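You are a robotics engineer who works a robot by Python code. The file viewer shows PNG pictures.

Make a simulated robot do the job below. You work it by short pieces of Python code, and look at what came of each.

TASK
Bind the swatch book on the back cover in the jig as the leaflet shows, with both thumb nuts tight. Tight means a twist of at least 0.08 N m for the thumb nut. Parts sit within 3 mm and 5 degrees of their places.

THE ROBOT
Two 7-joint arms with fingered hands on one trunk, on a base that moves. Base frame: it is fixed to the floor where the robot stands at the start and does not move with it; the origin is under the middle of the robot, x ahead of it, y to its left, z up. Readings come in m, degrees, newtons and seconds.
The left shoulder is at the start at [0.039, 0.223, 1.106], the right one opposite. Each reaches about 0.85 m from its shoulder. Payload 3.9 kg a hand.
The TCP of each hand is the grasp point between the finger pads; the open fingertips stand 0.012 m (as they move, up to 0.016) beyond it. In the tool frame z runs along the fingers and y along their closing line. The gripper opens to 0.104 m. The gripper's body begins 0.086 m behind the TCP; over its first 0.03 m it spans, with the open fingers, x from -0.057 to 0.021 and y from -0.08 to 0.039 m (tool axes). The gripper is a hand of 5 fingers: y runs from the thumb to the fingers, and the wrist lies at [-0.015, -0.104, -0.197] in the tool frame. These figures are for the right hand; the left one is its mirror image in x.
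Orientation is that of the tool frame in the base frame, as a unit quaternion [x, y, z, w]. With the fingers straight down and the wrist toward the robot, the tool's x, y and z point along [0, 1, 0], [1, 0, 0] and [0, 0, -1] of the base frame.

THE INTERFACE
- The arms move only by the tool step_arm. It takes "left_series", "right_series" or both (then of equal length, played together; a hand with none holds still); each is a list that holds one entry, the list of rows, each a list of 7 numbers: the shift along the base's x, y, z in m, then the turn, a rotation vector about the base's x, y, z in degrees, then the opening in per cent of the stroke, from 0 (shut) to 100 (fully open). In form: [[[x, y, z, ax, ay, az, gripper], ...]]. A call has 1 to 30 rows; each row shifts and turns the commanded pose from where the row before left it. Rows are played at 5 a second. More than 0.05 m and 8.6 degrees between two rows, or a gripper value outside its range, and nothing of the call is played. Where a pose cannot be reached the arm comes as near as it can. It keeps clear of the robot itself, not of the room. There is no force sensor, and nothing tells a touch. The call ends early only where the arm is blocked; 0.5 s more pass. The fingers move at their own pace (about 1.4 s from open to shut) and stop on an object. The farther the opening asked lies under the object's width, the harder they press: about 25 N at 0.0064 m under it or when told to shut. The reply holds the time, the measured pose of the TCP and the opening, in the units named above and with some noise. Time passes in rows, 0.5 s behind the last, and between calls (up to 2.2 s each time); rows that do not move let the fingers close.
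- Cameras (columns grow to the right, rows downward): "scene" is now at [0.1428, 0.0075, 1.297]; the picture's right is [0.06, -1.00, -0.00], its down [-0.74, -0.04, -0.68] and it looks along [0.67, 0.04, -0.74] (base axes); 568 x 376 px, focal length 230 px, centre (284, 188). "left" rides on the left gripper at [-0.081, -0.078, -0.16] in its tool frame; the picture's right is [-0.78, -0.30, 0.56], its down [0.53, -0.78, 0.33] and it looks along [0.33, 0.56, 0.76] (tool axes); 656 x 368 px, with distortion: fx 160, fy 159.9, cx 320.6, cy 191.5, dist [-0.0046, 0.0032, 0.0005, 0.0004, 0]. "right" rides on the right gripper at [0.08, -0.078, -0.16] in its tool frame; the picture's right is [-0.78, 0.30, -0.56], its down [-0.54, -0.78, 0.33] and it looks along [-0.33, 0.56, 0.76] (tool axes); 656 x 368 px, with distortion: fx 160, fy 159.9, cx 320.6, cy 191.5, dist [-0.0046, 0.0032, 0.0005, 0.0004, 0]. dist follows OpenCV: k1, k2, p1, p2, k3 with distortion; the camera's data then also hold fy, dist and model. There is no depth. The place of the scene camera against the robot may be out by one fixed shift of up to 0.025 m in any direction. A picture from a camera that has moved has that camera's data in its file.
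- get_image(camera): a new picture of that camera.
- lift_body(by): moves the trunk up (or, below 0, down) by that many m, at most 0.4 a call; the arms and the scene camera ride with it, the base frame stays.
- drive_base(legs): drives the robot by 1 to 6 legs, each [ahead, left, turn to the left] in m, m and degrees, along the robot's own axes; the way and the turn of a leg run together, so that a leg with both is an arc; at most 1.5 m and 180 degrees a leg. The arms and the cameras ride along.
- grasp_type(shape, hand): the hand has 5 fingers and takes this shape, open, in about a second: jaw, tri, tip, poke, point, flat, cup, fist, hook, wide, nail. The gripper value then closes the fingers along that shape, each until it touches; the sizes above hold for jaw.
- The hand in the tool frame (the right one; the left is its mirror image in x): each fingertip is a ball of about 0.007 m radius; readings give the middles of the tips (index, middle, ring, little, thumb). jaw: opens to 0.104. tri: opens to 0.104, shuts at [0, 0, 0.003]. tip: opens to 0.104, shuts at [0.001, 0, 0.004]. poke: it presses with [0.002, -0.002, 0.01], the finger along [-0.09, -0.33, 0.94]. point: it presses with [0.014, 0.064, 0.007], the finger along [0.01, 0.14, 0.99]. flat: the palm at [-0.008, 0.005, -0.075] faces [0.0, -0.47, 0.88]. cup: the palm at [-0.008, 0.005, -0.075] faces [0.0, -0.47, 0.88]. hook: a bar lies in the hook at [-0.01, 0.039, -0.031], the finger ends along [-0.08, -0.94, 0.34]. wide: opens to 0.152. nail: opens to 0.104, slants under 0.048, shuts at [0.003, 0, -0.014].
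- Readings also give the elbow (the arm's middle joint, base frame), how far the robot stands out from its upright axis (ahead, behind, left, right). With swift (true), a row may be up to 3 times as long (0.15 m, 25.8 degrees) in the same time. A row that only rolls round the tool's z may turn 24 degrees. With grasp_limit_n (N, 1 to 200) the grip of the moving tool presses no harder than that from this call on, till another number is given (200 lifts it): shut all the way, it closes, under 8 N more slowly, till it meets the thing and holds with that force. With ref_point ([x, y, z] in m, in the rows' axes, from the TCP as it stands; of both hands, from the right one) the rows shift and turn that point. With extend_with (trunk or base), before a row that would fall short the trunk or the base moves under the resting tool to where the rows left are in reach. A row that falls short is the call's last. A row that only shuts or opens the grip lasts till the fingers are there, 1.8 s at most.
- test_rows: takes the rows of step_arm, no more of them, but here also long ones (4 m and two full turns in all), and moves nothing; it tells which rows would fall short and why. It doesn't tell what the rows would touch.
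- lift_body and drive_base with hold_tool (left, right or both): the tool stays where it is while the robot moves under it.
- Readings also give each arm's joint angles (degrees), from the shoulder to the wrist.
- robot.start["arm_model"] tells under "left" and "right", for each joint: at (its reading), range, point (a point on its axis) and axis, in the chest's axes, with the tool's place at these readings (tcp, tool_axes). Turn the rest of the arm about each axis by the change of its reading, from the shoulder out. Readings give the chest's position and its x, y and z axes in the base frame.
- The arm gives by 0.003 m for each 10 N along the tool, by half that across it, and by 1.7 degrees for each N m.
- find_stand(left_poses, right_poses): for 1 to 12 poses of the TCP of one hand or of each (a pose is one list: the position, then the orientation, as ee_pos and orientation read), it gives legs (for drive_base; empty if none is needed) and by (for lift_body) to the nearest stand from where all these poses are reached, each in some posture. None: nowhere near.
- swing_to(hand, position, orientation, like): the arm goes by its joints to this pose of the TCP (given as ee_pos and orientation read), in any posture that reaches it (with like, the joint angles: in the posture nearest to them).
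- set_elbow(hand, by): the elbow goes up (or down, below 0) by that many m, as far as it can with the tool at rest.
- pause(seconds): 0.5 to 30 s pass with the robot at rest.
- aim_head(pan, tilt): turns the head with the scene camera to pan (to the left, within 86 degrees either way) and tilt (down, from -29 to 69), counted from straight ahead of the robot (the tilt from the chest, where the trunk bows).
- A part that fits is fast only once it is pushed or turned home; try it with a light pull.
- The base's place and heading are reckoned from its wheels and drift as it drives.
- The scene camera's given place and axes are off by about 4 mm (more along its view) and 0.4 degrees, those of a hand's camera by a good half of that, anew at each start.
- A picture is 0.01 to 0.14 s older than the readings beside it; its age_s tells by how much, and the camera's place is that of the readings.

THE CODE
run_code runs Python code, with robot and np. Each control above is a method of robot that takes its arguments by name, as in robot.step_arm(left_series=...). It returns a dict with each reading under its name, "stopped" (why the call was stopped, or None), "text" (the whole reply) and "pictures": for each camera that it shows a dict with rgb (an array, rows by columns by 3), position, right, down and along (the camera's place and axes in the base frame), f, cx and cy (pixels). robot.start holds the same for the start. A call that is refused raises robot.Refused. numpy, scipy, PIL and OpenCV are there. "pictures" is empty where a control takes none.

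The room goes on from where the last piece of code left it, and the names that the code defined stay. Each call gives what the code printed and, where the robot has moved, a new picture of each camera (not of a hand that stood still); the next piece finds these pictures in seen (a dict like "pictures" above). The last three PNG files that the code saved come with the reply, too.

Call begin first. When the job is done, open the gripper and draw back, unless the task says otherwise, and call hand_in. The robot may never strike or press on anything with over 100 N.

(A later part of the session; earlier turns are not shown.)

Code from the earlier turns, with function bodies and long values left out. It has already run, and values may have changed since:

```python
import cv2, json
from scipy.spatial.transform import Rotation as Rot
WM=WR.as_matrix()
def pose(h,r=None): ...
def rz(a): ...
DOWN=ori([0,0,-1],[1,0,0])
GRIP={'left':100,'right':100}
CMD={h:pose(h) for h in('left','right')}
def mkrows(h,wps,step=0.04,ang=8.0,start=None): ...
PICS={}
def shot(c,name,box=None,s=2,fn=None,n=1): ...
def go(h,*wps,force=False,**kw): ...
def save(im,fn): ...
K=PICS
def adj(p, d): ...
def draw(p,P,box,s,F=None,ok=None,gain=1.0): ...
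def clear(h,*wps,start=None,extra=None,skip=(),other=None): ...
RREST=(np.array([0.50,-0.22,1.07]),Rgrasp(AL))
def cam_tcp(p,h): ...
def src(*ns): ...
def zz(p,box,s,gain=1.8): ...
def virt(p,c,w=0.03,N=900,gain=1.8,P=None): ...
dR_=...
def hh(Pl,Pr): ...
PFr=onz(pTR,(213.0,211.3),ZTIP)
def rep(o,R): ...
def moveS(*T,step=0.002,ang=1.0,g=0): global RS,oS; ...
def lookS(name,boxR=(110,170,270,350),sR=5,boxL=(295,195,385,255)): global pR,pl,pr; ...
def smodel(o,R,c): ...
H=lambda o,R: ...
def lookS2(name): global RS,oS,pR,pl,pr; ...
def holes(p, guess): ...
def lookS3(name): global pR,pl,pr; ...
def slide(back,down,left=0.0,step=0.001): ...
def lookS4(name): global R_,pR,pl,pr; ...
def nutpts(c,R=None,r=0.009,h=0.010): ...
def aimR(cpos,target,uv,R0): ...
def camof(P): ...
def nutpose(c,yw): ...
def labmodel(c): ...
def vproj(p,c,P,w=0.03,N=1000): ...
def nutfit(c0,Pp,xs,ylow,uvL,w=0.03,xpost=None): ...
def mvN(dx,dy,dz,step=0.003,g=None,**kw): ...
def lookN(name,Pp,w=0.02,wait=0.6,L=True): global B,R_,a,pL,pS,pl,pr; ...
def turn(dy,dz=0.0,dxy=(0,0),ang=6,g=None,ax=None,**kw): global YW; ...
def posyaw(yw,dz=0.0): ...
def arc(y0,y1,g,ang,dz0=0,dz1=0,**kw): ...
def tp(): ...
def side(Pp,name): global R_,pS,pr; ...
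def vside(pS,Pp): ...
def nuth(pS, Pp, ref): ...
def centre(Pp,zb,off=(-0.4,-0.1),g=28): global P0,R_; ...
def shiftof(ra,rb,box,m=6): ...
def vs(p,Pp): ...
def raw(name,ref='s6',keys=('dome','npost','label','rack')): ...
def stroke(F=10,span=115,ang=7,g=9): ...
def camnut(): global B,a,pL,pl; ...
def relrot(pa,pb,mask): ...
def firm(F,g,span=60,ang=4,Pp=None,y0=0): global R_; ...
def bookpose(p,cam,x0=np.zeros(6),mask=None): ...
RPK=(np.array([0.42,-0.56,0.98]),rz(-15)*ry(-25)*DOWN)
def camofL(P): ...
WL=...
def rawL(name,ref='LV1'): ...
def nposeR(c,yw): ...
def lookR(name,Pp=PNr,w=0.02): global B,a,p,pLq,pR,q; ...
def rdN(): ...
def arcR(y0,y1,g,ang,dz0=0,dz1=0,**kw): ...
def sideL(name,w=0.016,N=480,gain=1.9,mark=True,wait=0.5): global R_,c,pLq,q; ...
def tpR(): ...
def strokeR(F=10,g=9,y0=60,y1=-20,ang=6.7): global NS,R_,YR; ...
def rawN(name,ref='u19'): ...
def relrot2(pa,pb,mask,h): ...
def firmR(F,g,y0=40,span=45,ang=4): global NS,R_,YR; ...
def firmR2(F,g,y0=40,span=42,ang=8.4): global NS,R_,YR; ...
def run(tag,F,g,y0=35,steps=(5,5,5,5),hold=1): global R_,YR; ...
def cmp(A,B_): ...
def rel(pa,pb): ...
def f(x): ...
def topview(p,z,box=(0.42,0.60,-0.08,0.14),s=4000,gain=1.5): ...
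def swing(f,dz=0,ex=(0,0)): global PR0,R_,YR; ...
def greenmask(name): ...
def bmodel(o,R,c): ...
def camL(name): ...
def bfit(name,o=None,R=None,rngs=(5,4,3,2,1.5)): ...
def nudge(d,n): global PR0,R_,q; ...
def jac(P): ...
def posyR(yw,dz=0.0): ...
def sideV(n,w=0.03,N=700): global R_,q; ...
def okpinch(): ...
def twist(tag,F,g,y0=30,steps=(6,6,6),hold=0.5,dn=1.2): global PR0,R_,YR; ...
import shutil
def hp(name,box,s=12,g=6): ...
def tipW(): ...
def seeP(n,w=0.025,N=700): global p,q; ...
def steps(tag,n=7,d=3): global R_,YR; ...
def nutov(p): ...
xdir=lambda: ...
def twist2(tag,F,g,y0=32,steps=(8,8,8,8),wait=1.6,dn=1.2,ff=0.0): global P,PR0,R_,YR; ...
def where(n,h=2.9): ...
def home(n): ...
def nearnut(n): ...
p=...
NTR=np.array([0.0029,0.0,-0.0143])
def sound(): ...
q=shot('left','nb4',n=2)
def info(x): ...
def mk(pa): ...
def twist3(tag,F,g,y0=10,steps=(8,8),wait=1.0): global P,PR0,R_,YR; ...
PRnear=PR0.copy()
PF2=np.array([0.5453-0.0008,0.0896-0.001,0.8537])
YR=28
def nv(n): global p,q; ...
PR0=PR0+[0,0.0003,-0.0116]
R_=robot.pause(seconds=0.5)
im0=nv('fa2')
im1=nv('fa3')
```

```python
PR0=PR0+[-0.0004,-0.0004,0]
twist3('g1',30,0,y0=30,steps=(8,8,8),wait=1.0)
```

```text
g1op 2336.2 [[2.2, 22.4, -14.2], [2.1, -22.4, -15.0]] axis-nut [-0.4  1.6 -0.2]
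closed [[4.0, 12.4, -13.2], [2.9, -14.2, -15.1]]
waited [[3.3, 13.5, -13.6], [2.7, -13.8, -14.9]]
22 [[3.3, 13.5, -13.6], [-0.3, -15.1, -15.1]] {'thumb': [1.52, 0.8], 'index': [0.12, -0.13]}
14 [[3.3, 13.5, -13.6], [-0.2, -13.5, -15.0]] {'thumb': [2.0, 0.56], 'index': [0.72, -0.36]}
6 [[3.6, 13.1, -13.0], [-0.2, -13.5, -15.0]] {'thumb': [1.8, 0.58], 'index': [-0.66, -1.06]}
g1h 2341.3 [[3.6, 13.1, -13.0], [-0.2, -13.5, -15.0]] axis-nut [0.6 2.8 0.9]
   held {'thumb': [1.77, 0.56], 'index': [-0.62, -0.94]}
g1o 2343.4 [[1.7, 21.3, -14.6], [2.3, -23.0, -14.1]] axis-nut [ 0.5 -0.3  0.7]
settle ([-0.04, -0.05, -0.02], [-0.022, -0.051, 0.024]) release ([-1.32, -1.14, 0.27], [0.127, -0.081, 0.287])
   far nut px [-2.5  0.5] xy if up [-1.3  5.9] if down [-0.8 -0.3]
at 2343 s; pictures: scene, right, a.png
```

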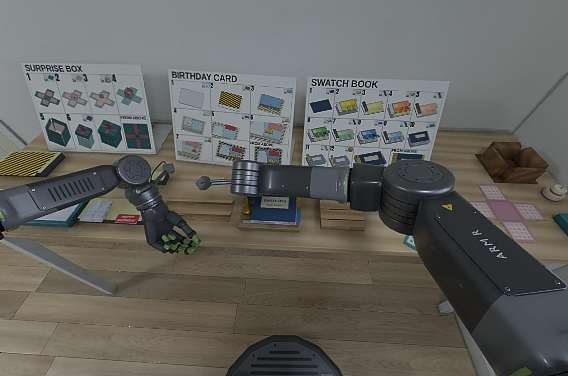

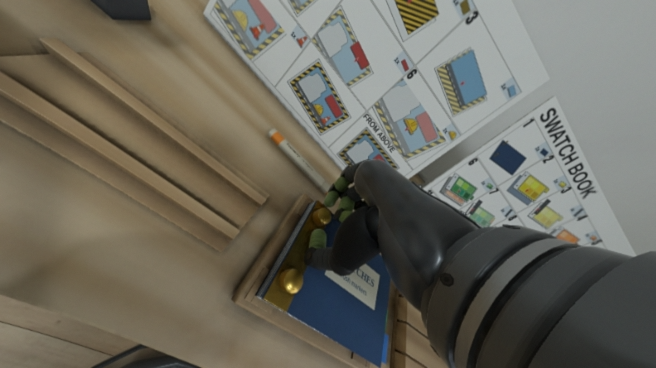

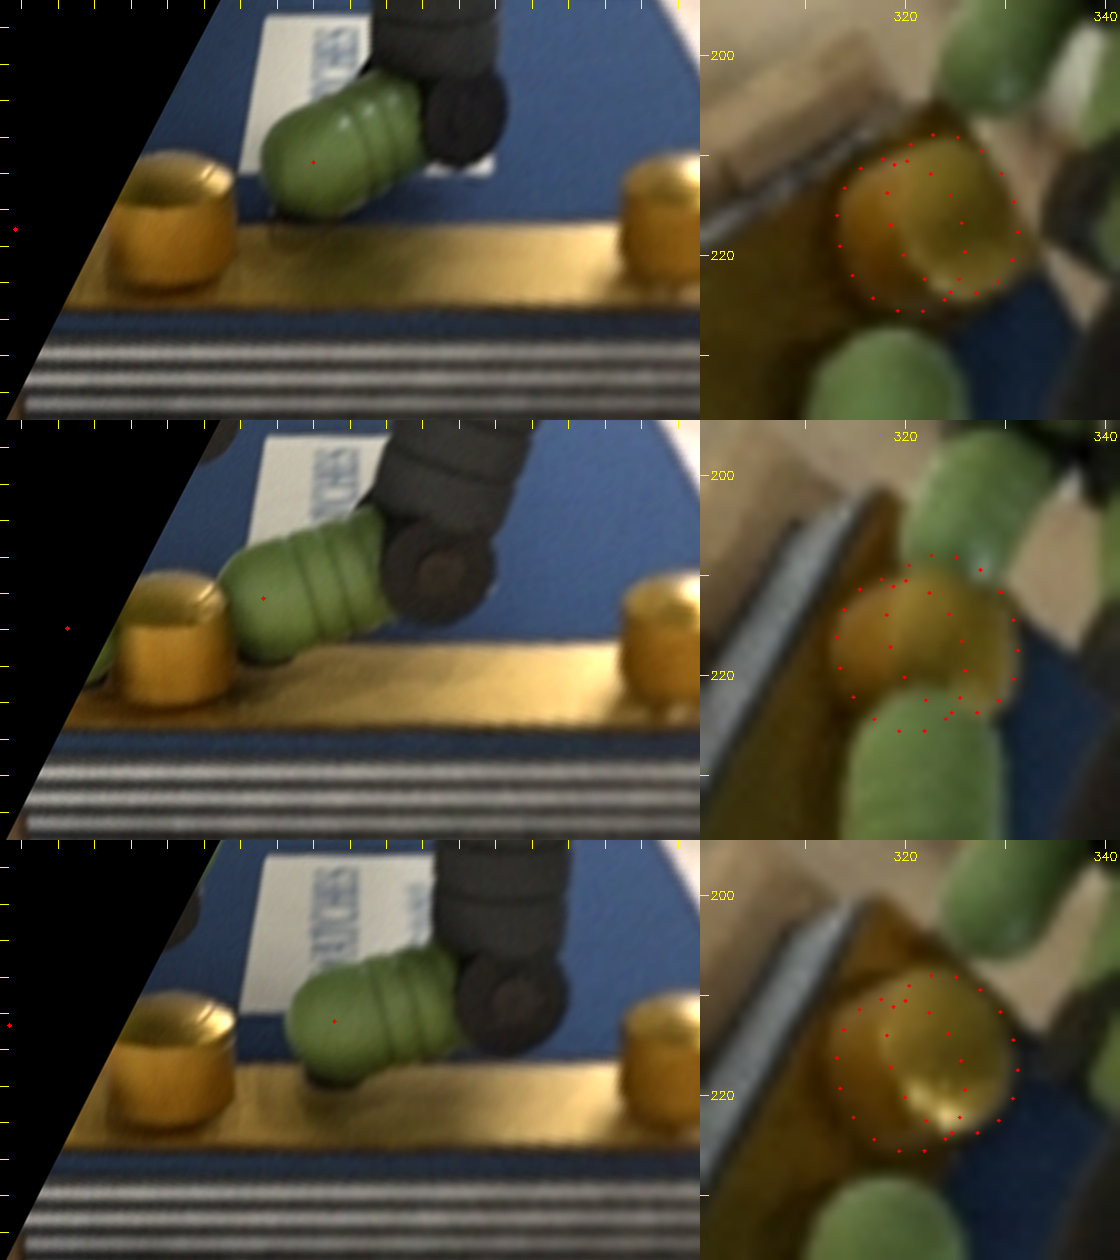

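```python
twist3('g2',30,0,y0=30,steps=(8,8,8),wait=1.0)
ns=['fa2L','g1opL','g1oL','g2opL','g2oL']
save(np.hstack([cv2.resize(np.clip(K[n]['rgb'][234:256,600:636].astype(np.float32)*1.3,0,255).astype(np.uint8),None,fx=8,fy=8,interpolation=cv2.INTER_CUBIC) for n in ns]),'b.png')
```

```text
g2op 2346.6 [[1.7, 21.3, -14.6], [2.3, -23.0, -14.1]] axis-nut [ 0.1  2.  -1. ]
closed [[3.0, 15.4, -14.3], [2.7, -12.6, -15.4]]
waited [[3.0, 15.4, -14.3], [2.7, -12.6, -15.4]]
22 [[3.0, 15.4, -14.3], [1.2, -12.7, -15.2]] {'thumb': [1.29, 1.08], 'index': [0.25, 0.34]}
14 [[3.0, 15.4, -14.3], [0.4, -13.1, -15.3]] {'thumb': [1.54, 1.03], 'index': [0.89, -0.56]}
6 [[3.0, 15.4, -14.3], [0.4, -13.1, -15.3]] {'thumb': [2.03, 1.25], 'index': [0.35, -1.15]}
g2h 2351.7 [[3.0, 15.4, -14.3], [0.4, -13.1, -15.3]] axis-nut [-0.1  2.1 -0.6]
   held {'thumb': [1.52, 1.19], 'index': [0.32, -1.18]}
g2o 2353.7 [[2.4, 23.1, -13.8], [1.8, -22.0, -15.1]] axis-nut [-0.6  0.4 -1.5]
settle ([-0.51, -0.11, 0.0], [0.027, -0.074, 0.17]) release ([0.14, -0.66, 0.26], [-0.013, 0.066, 0.077])
   far nut px [-2.5  0.5] xy if up [-1.3  5.9] if down [-0.8 -0.3]
at 2354 s; pictures: scene, a.png, b.png
```

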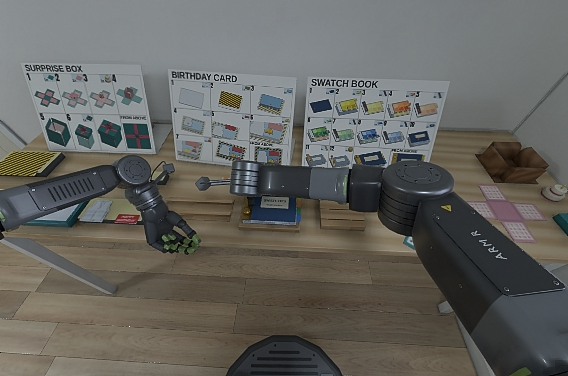

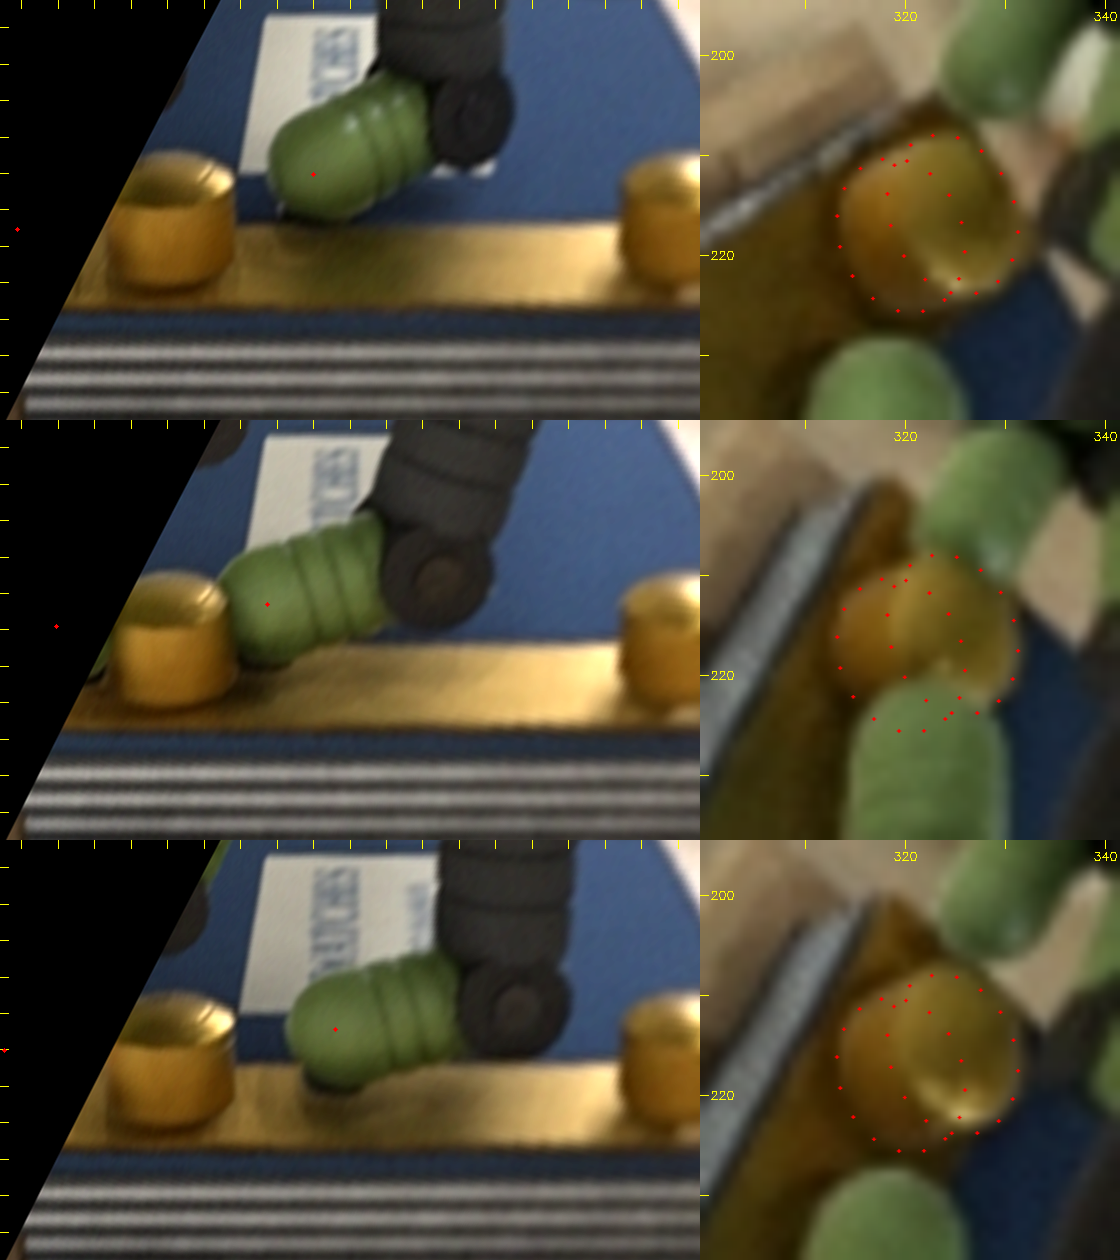

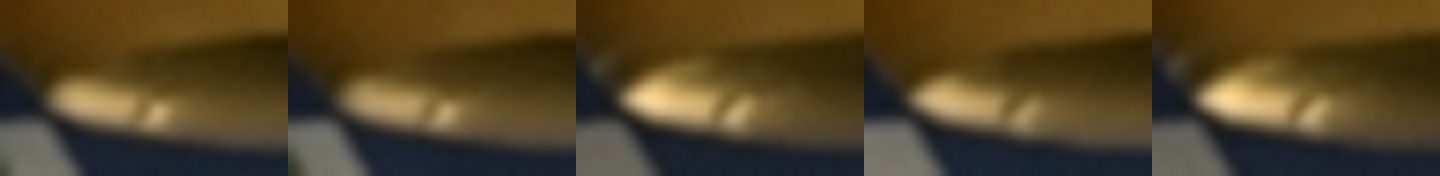

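```python
PR0=PR0+[0.0005,0.0002,0.0002]
twist3('g3',30,0,y0=30,steps=(8,16),wait=1.0)
ns=['g1opL','g1oL','g2oL','g3opL','g3oL']
save(np.hstack([cv2.resize(np.clip(K[n]['rgb'][234:256,600:636].astype(np.float32)*1.3,0,255).astype(np.uint8),None,fx=8,fy=8,interpolation=cv2.INTER_CUBIC) for n in ns]),'b.png')
```

```text
g3op 2356.3 [[2.4, 23.1, -13.8], [1.8, -22.0, -15.1]] axis-nut [-0.2  0.9 -1. ]
closed [[3.9, 14.7, -14.5], [3.5, -13.3, -14.6]]
waited [[2.2, 13.7, -13.0], [3.5, -13.3, -14.6]]
22 [[2.2, 13.7, -13.0], [1.0, -15.0, -15.3]] {'thumb': [1.44, 0.92], 'index': [-0.33, -0.18]}
6 [[4.4, 12.9, -12.5], [-0.8, -14.7, -15.1]] {'thumb': [2.79, 2.51], 'index': [-0.6, -0.52]}
g3h 2360.6 [[4.4, 12.9, -12.5], [-0.8, -14.7, -15.1]] axis-nut [-0.1  2.6 -0.1]
   held {'thumb': [2.8, 2.07], 'index': [-0.56, -0.14]}
g3o 2362.6 [[2.6, 21.4, -14.7], [0.6, -22.8, -15.1]] axis-nut [-0.6  1.3  0.4]
settle ([-0.01, -0.12, -0.08], [0.019, -0.103, 0.521]) release ([-0.41, -0.6, 0.37], [0.053, -0.007, 0.136])
   far nut px [-2.75  0.25] xy if up [-1.3  6.3] if down [-0.8  0. ]
at 2363 s; pictures: scene, a.png, b.png
```

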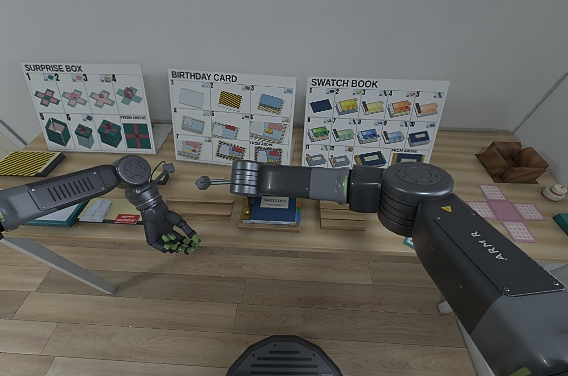

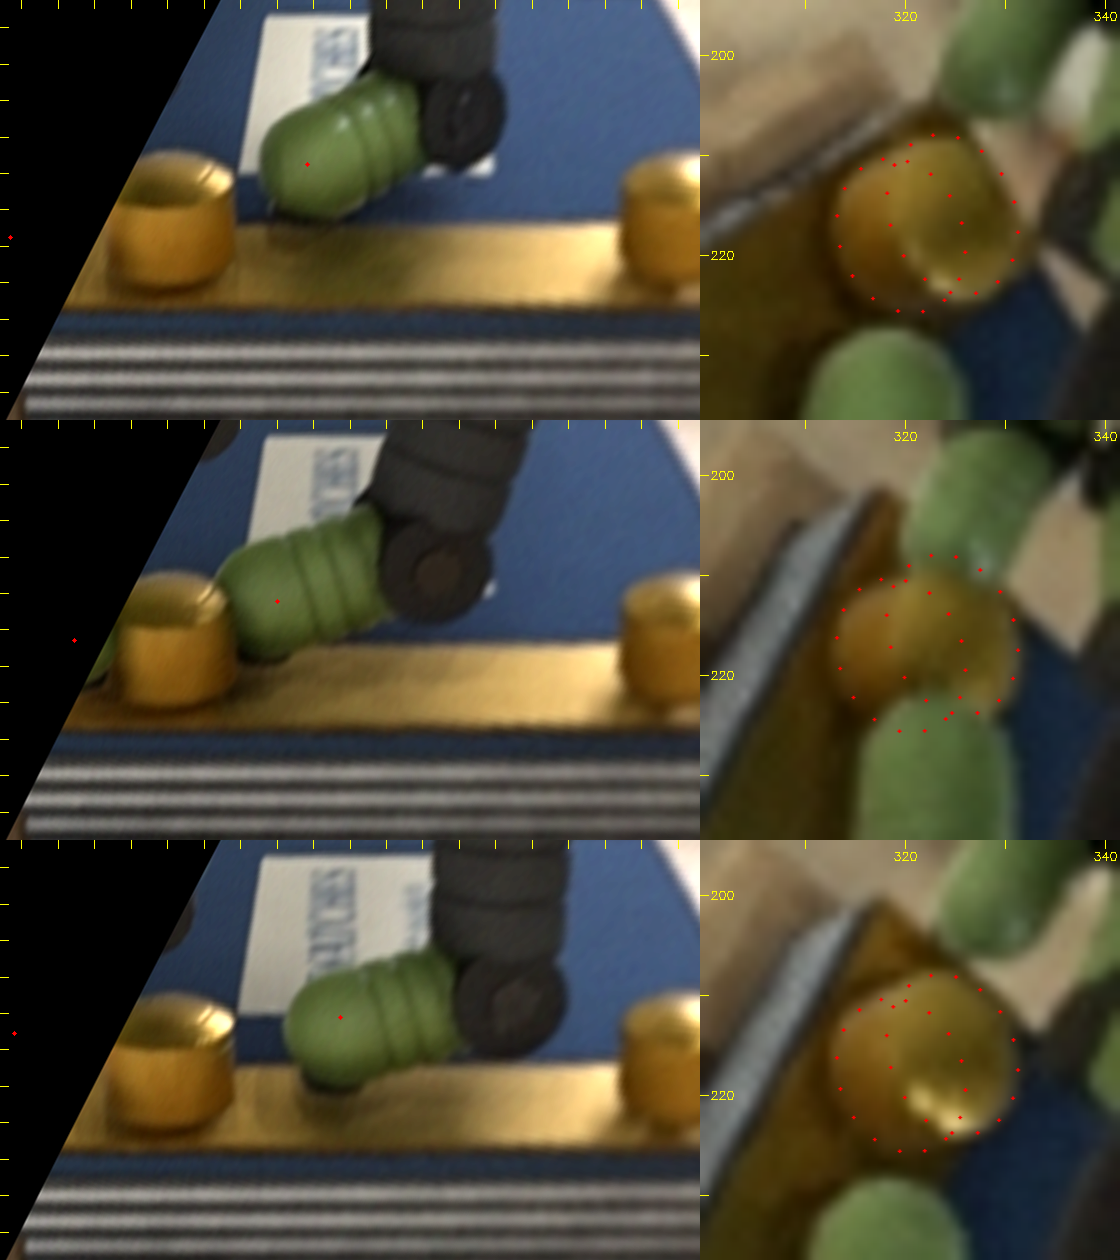

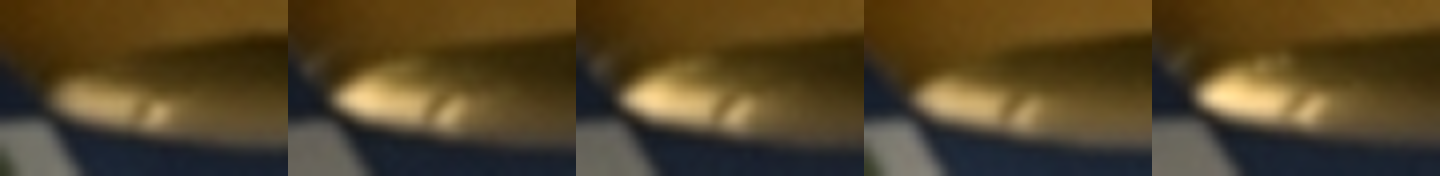

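```python
def freebase(y0,steps):
    global R_,YR
    arcR(YR,y0+5,28,8.4,0.5,0.5); arcR(y0+5,y0,28,6,0.5,0); YR=y0; R_=robot.pause(seconds=1.5)
    for s in steps: arcR(YR,YR-s,28,8.4); YR-=s; a_=shot('right','b0',n=1)
    R_=robot.pause(seconds=0.5); shot('left','bL',n=1); b_=shot('right','b1',n=1)
    go('right',(None,None,34),quiet=True); go('right',(None,None,28),quiet=True); R_=robot.pause(seconds=0.5); c_=shot('right','b2',n=1)
    print(steps,'settle',rel(a_,b_),'release',rel(b_,c_))
for st in ((8,16),(8,8,8),(8,16),(8,8,8),(8,16)): freebase(30,st)
```

```text
(8, 16) settle ([0.44, -0.43, -0.11], [0.018, -0.054, -0.098]) release ([-0.12, 0.09, -0.04], [-0.002, 0.009, -0.007])
(8, 8, 8) settle ([0.24, -0.13, 0.06], [0.002, 0.004, -0.028]) release ([-0.04, -0.0, 0.01], [0.002, -0.001, 0.007])
(8, 16) settle ([0.2, -0.28, 0.36], [0.085, 0.035, 0.095]) release ([-0.13, 0.09, -0.06], [-0.01, -0.002, -0.023])
(8, 8, 8) settle ([0.06, -0.07, -0.06], [0.017, -0.004, -0.054]) release ([-0.34, -0.1, -0.32], [-0.008, 0.0, -0.01])
(8, 16) settle ([0.08, 0.05, -0.12], [-0.005, -0.002, -0.013]) release ([-0.04, -0.04, 0.09], [0.004, 0.003, -0.005])
at 2403 s; pictures: scene
```

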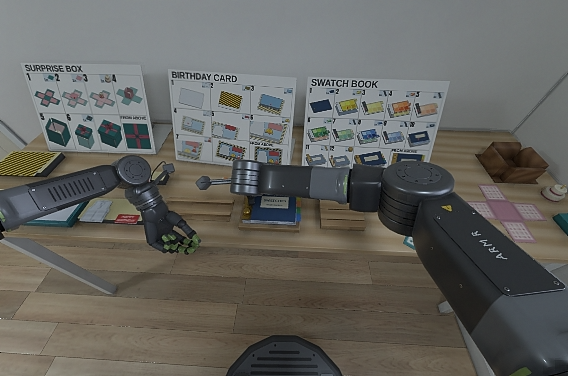

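```python
PR0=PR0+[0.0002,-0.0005,0]
twist3('g4',30,0,y0=24,steps=(8,16),wait=1.0); shutil.copy('a.png','b.png')
twist3('g5',30,0,y0=24,steps=(8,16),wait=1.0)
```

```text
g4op 2405.6 [[2.5, 21.7, -14.1], [1.2, -22.2, -15.4]] axis-nut [ 1.8  1.4 -0.3]
closed [[3.9, 13.2, -13.5], [1.9, -14.6, -14.6]]
waited [[3.9, 13.2, -13.5], [1.9, -14.6, -14.6]]
16 [[3.9, 13.2, -13.5], [1.7, -13.8, -15.1]] {'thumb': [1.31, 0.31], 'index': [-0.16, -0.11]}
0 [[4.5, 13.0, -12.9], [-2.2, -13.6, -14.8]] {'thumb': [3.28, 2.1], 'index': [-0.88, -0.39]}
g4h 2410.3 [[4.5, 13.0, -12.9], [-2.2, -13.6, -14.8]] axis-nut [2.8 1.7 1. ]
   held {'thumb': [3.29, 1.59], 'index': [-0.93, -0.31]}
g4o 2412.4 [[1.8, 22.2, -14.1], [1.8, -21.4, -14.4]] axis-nut [0.2 1.2 0.2]
settle ([-0.1, -0.07, -0.05], [-0.002, -0.027, 0.053]) release ([-0.38, -0.9, 0.22], [0.108, -0.049, 0.251])
   far nut px [-2.5  0.5] xy if up [-1.3  5.9] if down [-0.8 -0.3]
g5op 2414.9 [[1.8, 22.2, -14.1], [1.8, -21.4, -14.4]] axis-nut [ 2.2  0.5 -0.5]
closed [[2.8, 12.8, -13.9], [2.5, -15.1, -15.2]]
waited [[2.8, 12.9, -13.3], [2.5, -15.1, -15.2]]
16 [[2.8, 12.9, -13.3], [0.5, -14.3, -15.6]] {'thumb': [1.4, 0.2], 'index': [0.14, -0.44]}
0 [[3.4, 12.7, -12.8], [-1.2, -14.9, -15.1]] {'thumb': [2.78, 1.12], 'index': [-0.97, -0.93]}
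g5h 2419.3 [[3.1, 13.0, -13.0], [-1.2, -14.9, -15.1]] axis-nut [0.9 1.6 0.8]
   held {'thumb': [2.25, 1.1], 'index': [-0.93, -0.8]}
g5o 2421.4 [[2.3, 21.9, -14.1], [1.7, -22.7, -15.7]] axis-nut [ 0.5 -0.  -0.1]
settle ([-0.73, -0.02, -0.01], [0.039, -0.247, -0.056]) release ([0.09, -1.04, 0.09], [0.106, -0.022, 0.028])
   far nut px [-2.5  0.5] xy if up [-1.3  5.9] if down [-0.8 -0.3]
at 2421 s; pictures: scene, right, b.png, a.png
```

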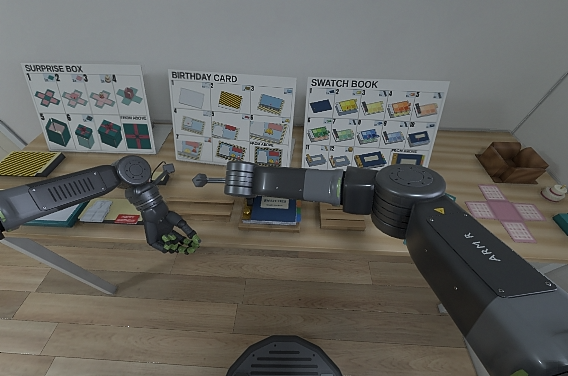

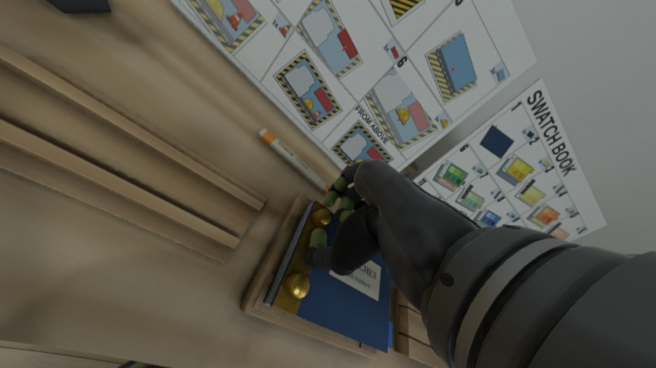

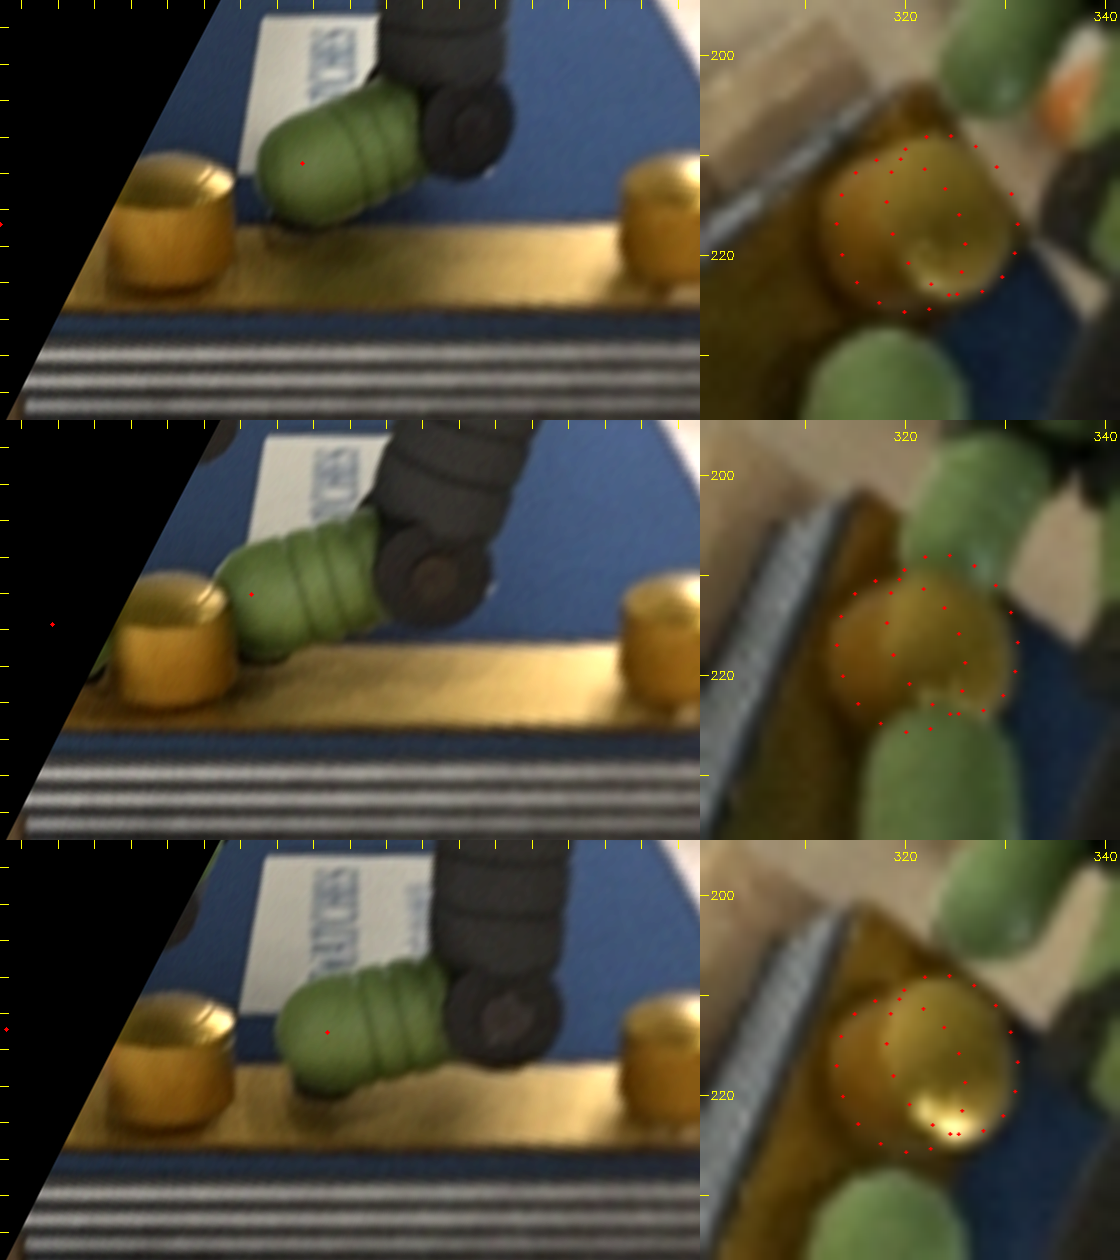

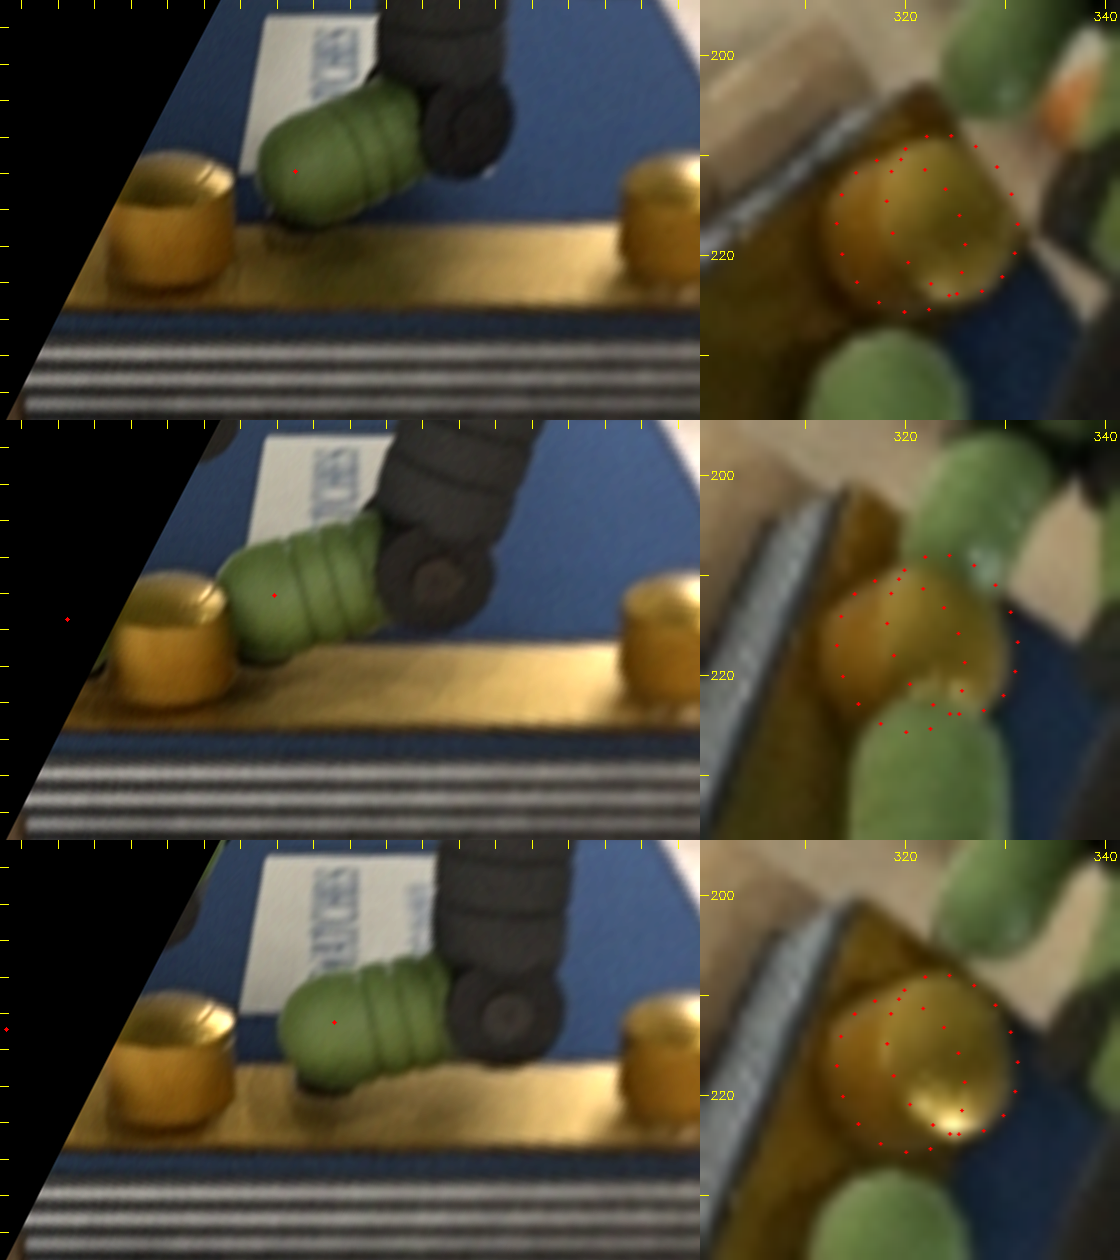

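```python
PR0=PR0+[-0.0005,0.0014,-0.0003]
twist3('g6',30,0,y0=24,steps=(8,16),wait=1.0)
```

```text
g6op 2423.6 [[2.3, 21.9, -14.1], [1.7, -22.7, -15.7]] axis-nut [-0.8  3.5 -1.6]
closed [[2.9, 12.8, -12.6], [3.1, -14.7, -15.2]]
waited [[2.9, 12.8, -12.6], [3.1, -14.7, -15.2]]
16 [[2.9, 12.8, -12.6], [0.8, -14.8, -15.5]] {'thumb': [1.21, 0.41], 'index': [0.57, -0.35]}
0 [[4.9, 13.3, -13.2], [-0.8, -14.7, -14.6]] {'thumb': [2.74, 0.47], 'index': [-1.58, -1.55]}
g6h 2428.2 [[4.0, 12.8, -12.8], [-0.8, -14.7, -14.6]] axis-nut [ 0.8  3.7 -1. ]
   held {'thumb': [2.75, 0.51], 'index': [-1.49, -1.37]}
g6o 2430.3 [[2.1, 22.2, -14.5], [1.7, -22.2, -15.2]] axis-nut [ 0.6  3.4 -2.5]
settle ([0.26, -0.01, 0.01], [0.008, -0.037, -0.124]) release ([-1.48, -0.92, -0.04], [0.141, -0.062, 0.243])
   far nut px [-2.25  0.5 ] xy if up [-1.2  5.9] if down [-0.7 -0.4]
at 2430 s; pictures: scene, a.png
```

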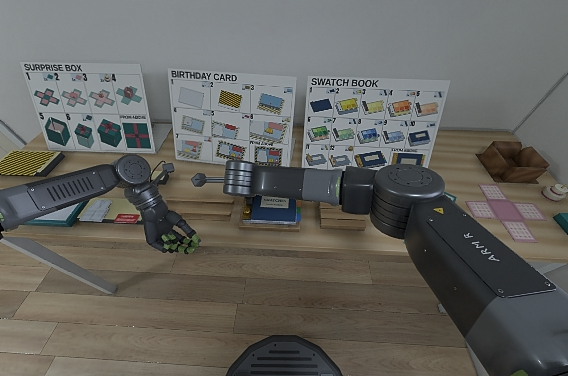

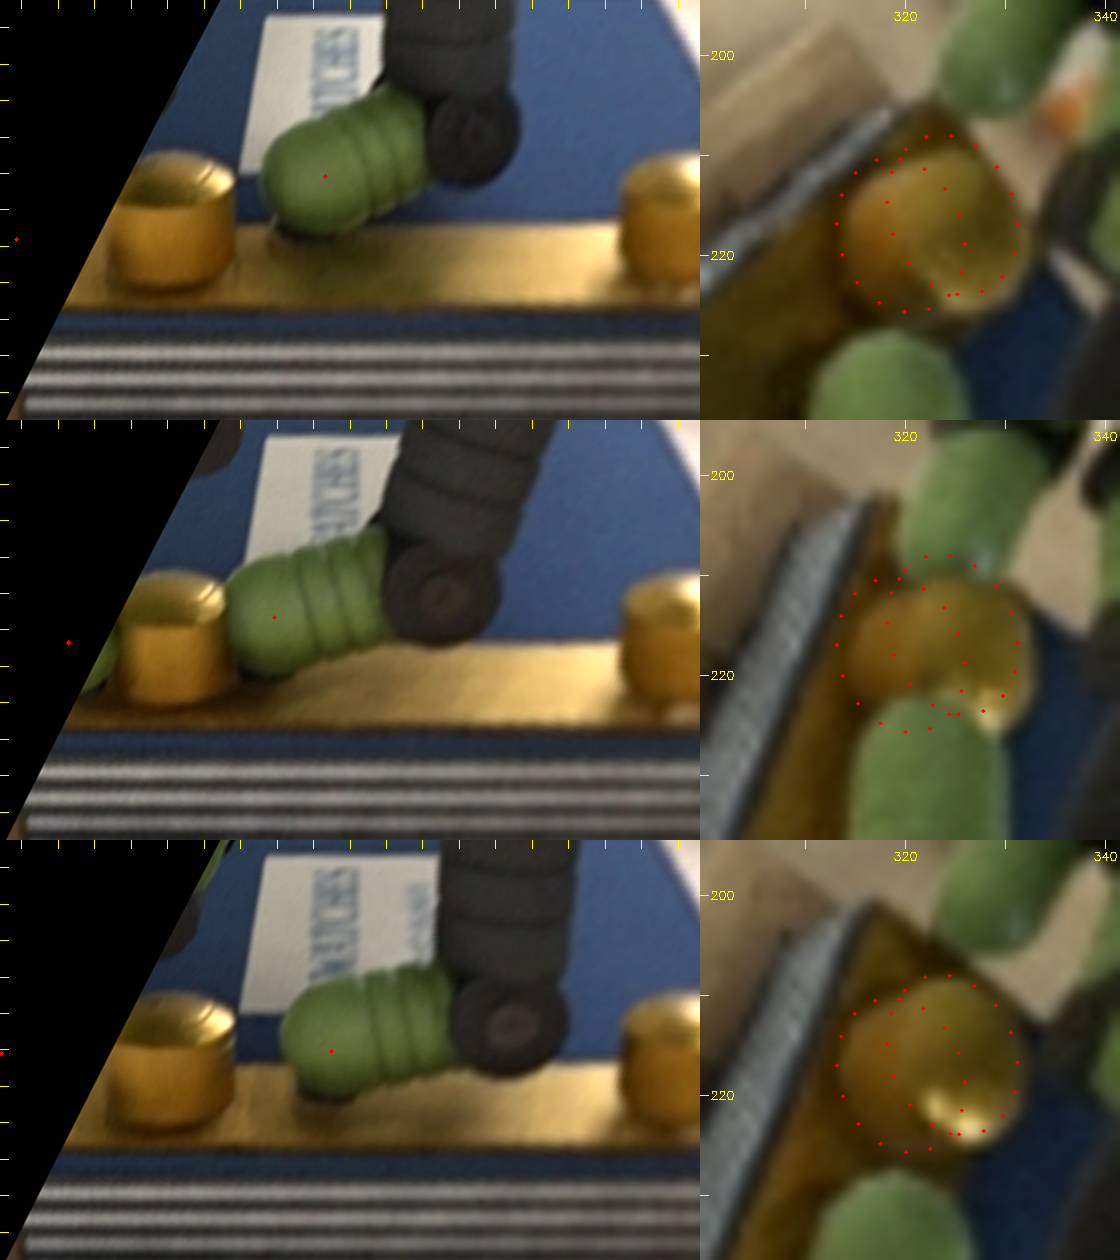

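```python
go('right',(CMD['right'][0]+[0,0,0.015],None,None,0.005),(CMD['right'][0]+[0,0,0.06],None,None,0.02),quiet=True)
go('right',((0.55,0.05,0.93),rz(42)*DOWN,None,0.02),ang=7); R_=robot.pause(seconds=1.0)
q=shot('left','fin0L',n=6); p=shot('right','fin0',n=6); where('fin0L'); o,R=bfit('fin0L')
save(np.vstack([virt(camL('fin0L'),[0.507,0.095,0.838],0.07,1300,1.6)]),'a.png')
pr_=adj(p,dR_); save(topview(pr_,0.8413,box=(0.43,0.59,-0.085,0.13),s=5500,gain=1.6),'b.png')
print('near nut vs first seating',nearnut('fin0L'))
```

```text
right [0.5498 0.0461 0.9294] y [0.751 0.66  0.003] z [ 0.011 -0.008 -1.   ] op 0.0299 nail [84.5, 15.7, -90.1, 82.4, -116.0, 54.3, -148.1]
   err mm [-0.2 -3.9 -0.6] deg [-0.5 -0.7 -0.7]
   far nut px [-2.  0.] xy if up [-1.   6.5] if down [-0.6  0.3]
fin0L corner shifts [[-0.6, -1.3, -0.5], [-0.5, -0.8, -0.1], [0.1, -0.8, 0.2], [0.1, -1.3, -0.2]] turn [-0.14 -0.21  0.26]
near nut vs first seating [-0.32 -0.21]
at 2435 s; pictures: scene, right, a.png, b.png
```

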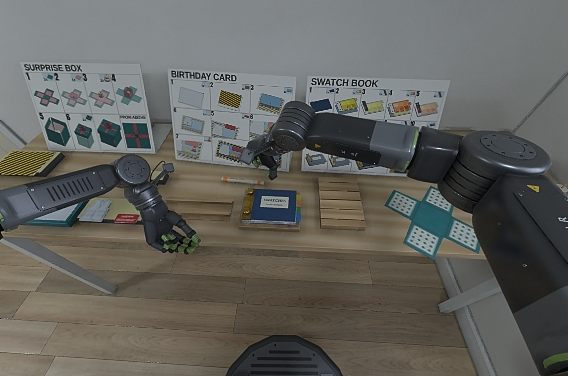

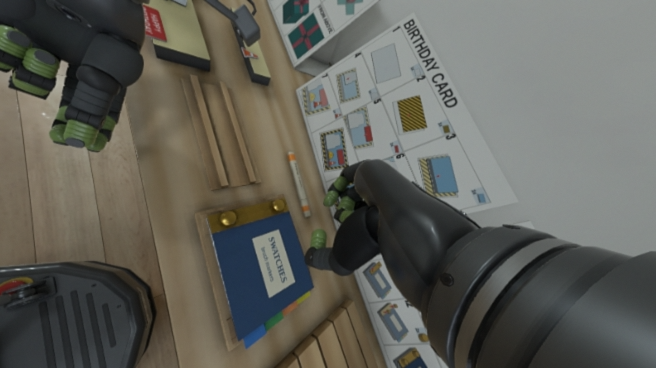

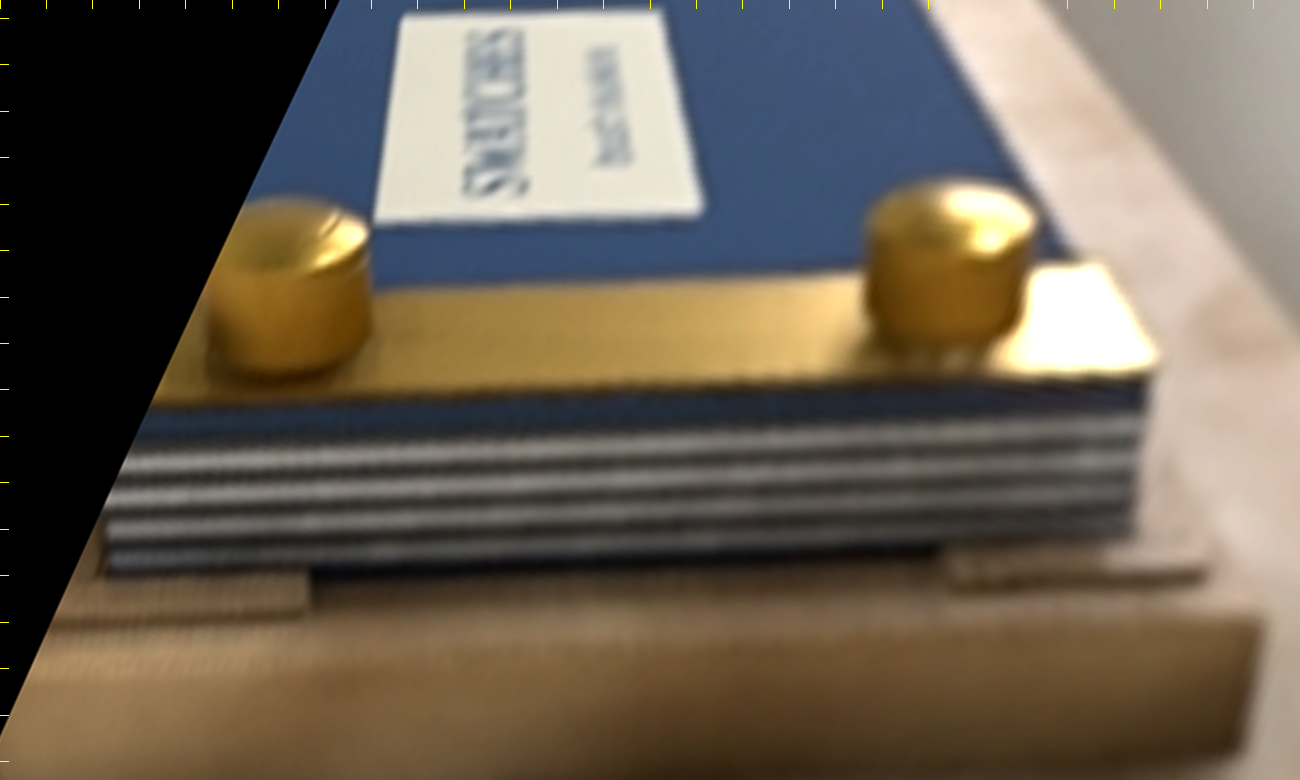

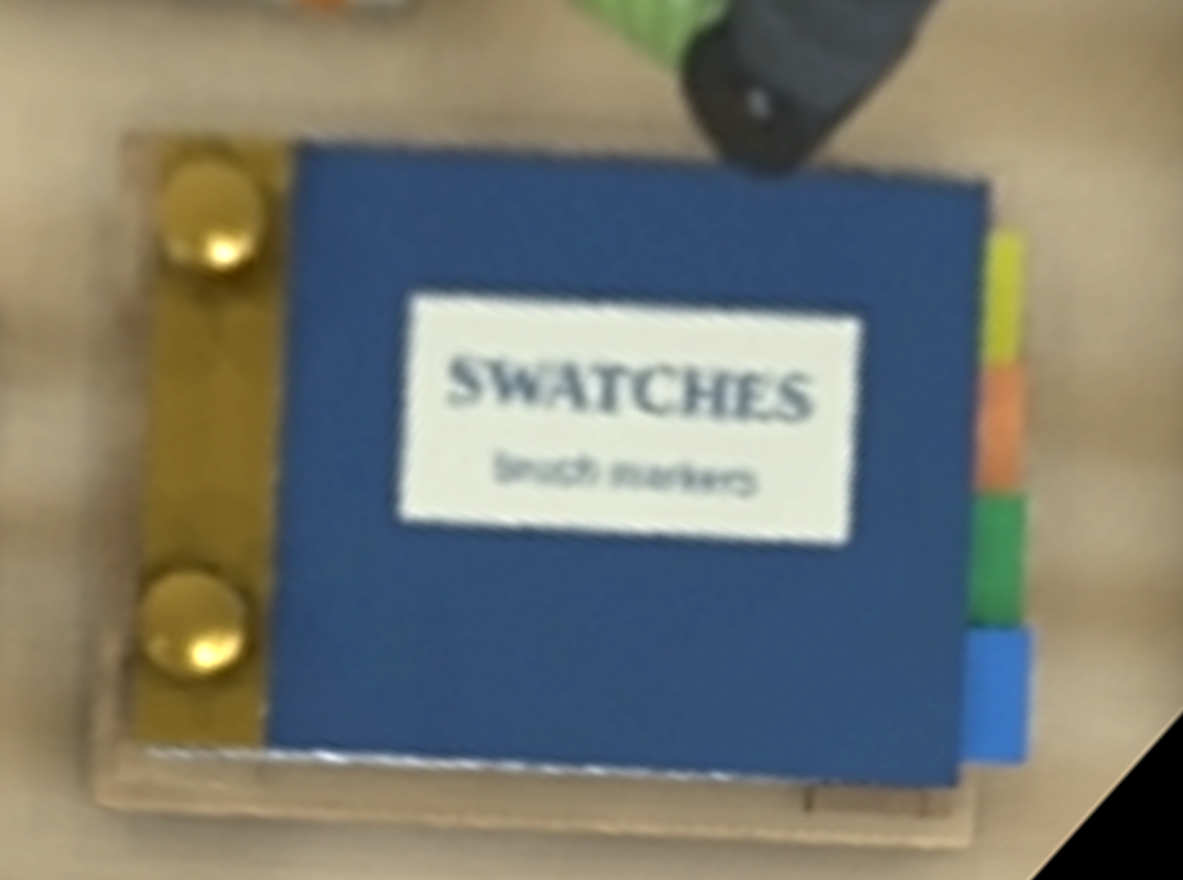

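```python
print(RPK,RREST); print([ (np.round(w[0],3), w[1].as_euler('xyz',degrees=True).round(0)) for w in WL]); print(CMD['left'][0],pose('left')[0])
WR=[((0.52,0.0,0.97),rz(25)*DOWN,None,0.03),((0.46,-0.15,1.0),rz(5)*DOWN,None,0.03),((0.42,-0.25,1.02),DOWN,None,0.03)]
clear('right',*WR,other=pose('left')); rows,_,_=mkrows('right',WR,0.04,8); print(robot.test_rows(right_series=[rows])['text'][:100])
WB=[(CMD['left'][0]+[0,0,0.045],None,None,0.015)]+[(w[0],w[1],None,0.02) for w in WL[1:2]]+[((0.42,0.27,1.0),rz(-15)*DOWN,None,0.03)]
clear('left',*WB,other=(np.array([0.42,-0.25,1.02]),DOWN)); rows,_,_=mkrows('left',WB,0.04,8); print(len(rows),robot.test_rows(left_series=[rows[:30]])['text'][:200])
```

```text
(array([ 0.42, -0.56,  0.98]), Rotation.from_matrix(array([[ 0.2588,  0.8754,  0.4082],
                            [ 0.9659, -0.2346, -0.1094],
                            [ 0.    ,  0.4226, -0.9063]]))) (array([ 0.5 , -0.22,  1.07]), Rotation.from_matrix(array([[ 0.    ,  1.    ,  0.    ],
                            [ 0.766 ,  0.    ,  0.6428],
                            [ 0.6428,  0.    , -0.766 ]])))
[(array([0.53, 0.14, 0.93]), array([180.,   0.,  60.])), (array([0.43, 0.22, 0.93]), array([-134.,    2.,  126.])), (array([0.377, 0.21 , 0.887]), array([-113.,  -22.,  164.])), (array([0.377, 0.21 , 0.847]), array([-113.,  -22.,  164.]))]
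[0.377  0.2104 0.8472] [0.3793 0.215  0.8486]
Traceback (most recent call last):
  File "code495", line 4, in <module>
    clear('right',*WR,other=pose('left')); rows,_,_=mkrows('right',WR,0.04,8); print(robot.test_rows(right_series=[rows])['text'][:100])
                            ~~~~^^^^^^^^
  File "code5", line 12, in pose
    return toW(r[h+'_ee_pos']), WR.inv()*Rot.from_quat(r[h+'_orientation'])
                                ^^^^^^
AttributeError: 'list' object has no attribute 'inv'
at 2435 s; pictures: none, as the robot has not moved
```

```python
WAYR=WR
WR=Rot.from_matrix(WM); print(WR.as_euler('xyz',degrees=True),pose('right')[0],CMD['right'][0])
clear('right',*WAYR,other=pose('left')); rows,_,_=mkrows('right',WAYR,0.04,8); print(robot.test_rows(right_series=[rows])['text'][:100])
WAYL=[(CMD['left'][0]+[0,0,0.045],None,None,0.015)]+[(w[0],w[1],None,0.02) for w in WL[1:2]]+[((0.42,0.27,1.0),rz(-15)*DOWN,None,0.03)]
clear('left',*WAYL,other=(np.array([0.42,-0.25,1.02]),DOWN)); rows,_,_=mkrows('left',WAYL,0.04,8); print(len(rows),robot.test_rows(left_series=[rows[:30]])['text'][:200])
```

```text
[ 0.   0.  23.4] [0.5498 0.0461 0.9291] [0.55 0.05 0.93]
clear {}
every row is in reach
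right fingertips at the last pose, as now bent (base frame): [[0.619, -0.191, 
clear {'table': (0.023, 0, 1)}
19 every row is in reach
left fingertips at the last pose, as now bent (base frame): [[0.406, 0.278, 0.998], [0.404, 0.295, 0.998], [0.381, 0.308, 1.057], [0.378, 0.319, 1.064], [0.378, 0.282, 0.999]]
at 2435 s; pictures: scene
```

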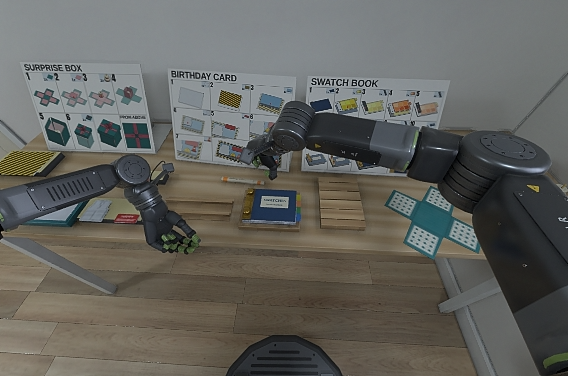

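```python
go('right',*WAYR)
R_=robot.pause(seconds=0.5); q=shot('left','fin1L',n=3); where('fin1L')
go('left',*WAYL)
for h in('left','right'):
    R_=robot.grasp_type(shape='jaw',hand=h); GRIP[h]=100
R_=robot.pause(seconds=1.0); print(R_['left_opening'],R_['right_opening'])
s_=shot('scene','finS',n=6); pl_=shot('left','finLL',n=3); pr2=shot('right','finRR',n=3)
save(zz(s_,(160,60,470,260),4,1.3),'a.png')
first=[n for n,x in PICS.items() if x['rgb'].shape[1]==568][:8]; print(first)
save(np.vstack([np.hstack([PICS[n]['rgb'] for n in first[:2]]),np.hstack([robot.start['pictures']['scene']['rgb'],s_['rgb']])]),'b.png')
```

```text
right [ 0.4215 -0.254   1.0202] y [ 1.    -0.007  0.007] z [ 0.007 -0.007 -1.   ] op 0.0299 nail [90.4, 67.3, -82.2, 131.6, -120.1, 79.7, -113.8]
   err mm [ 1.5 -4.   0.2] deg [-0.4 -0.4 -0.4]
   far nut px [-2.   -0.25] xy if up [-1.   6.8] if down [-0.5  0.6]
left [0.4235 0.2751 1.0006] y [ 0.965 -0.262  0.007] z [ 0.007 -0.001 -1.   ] op 0.0114 tri [92.4, 78.4, -88.5, 126.6, 69.0, -61.0, 38.5]
   err mm [3.5 5.1 0.6] deg [-0.1 -0.4 -0.2]
0.0977 0.0984
['sR', 'sL', 'sL2', 'sR2', 'sD', 'n0s', 'n1s', 'e0s']
at 2449 s; pictures: scene, right, left, a.png, b.png
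```

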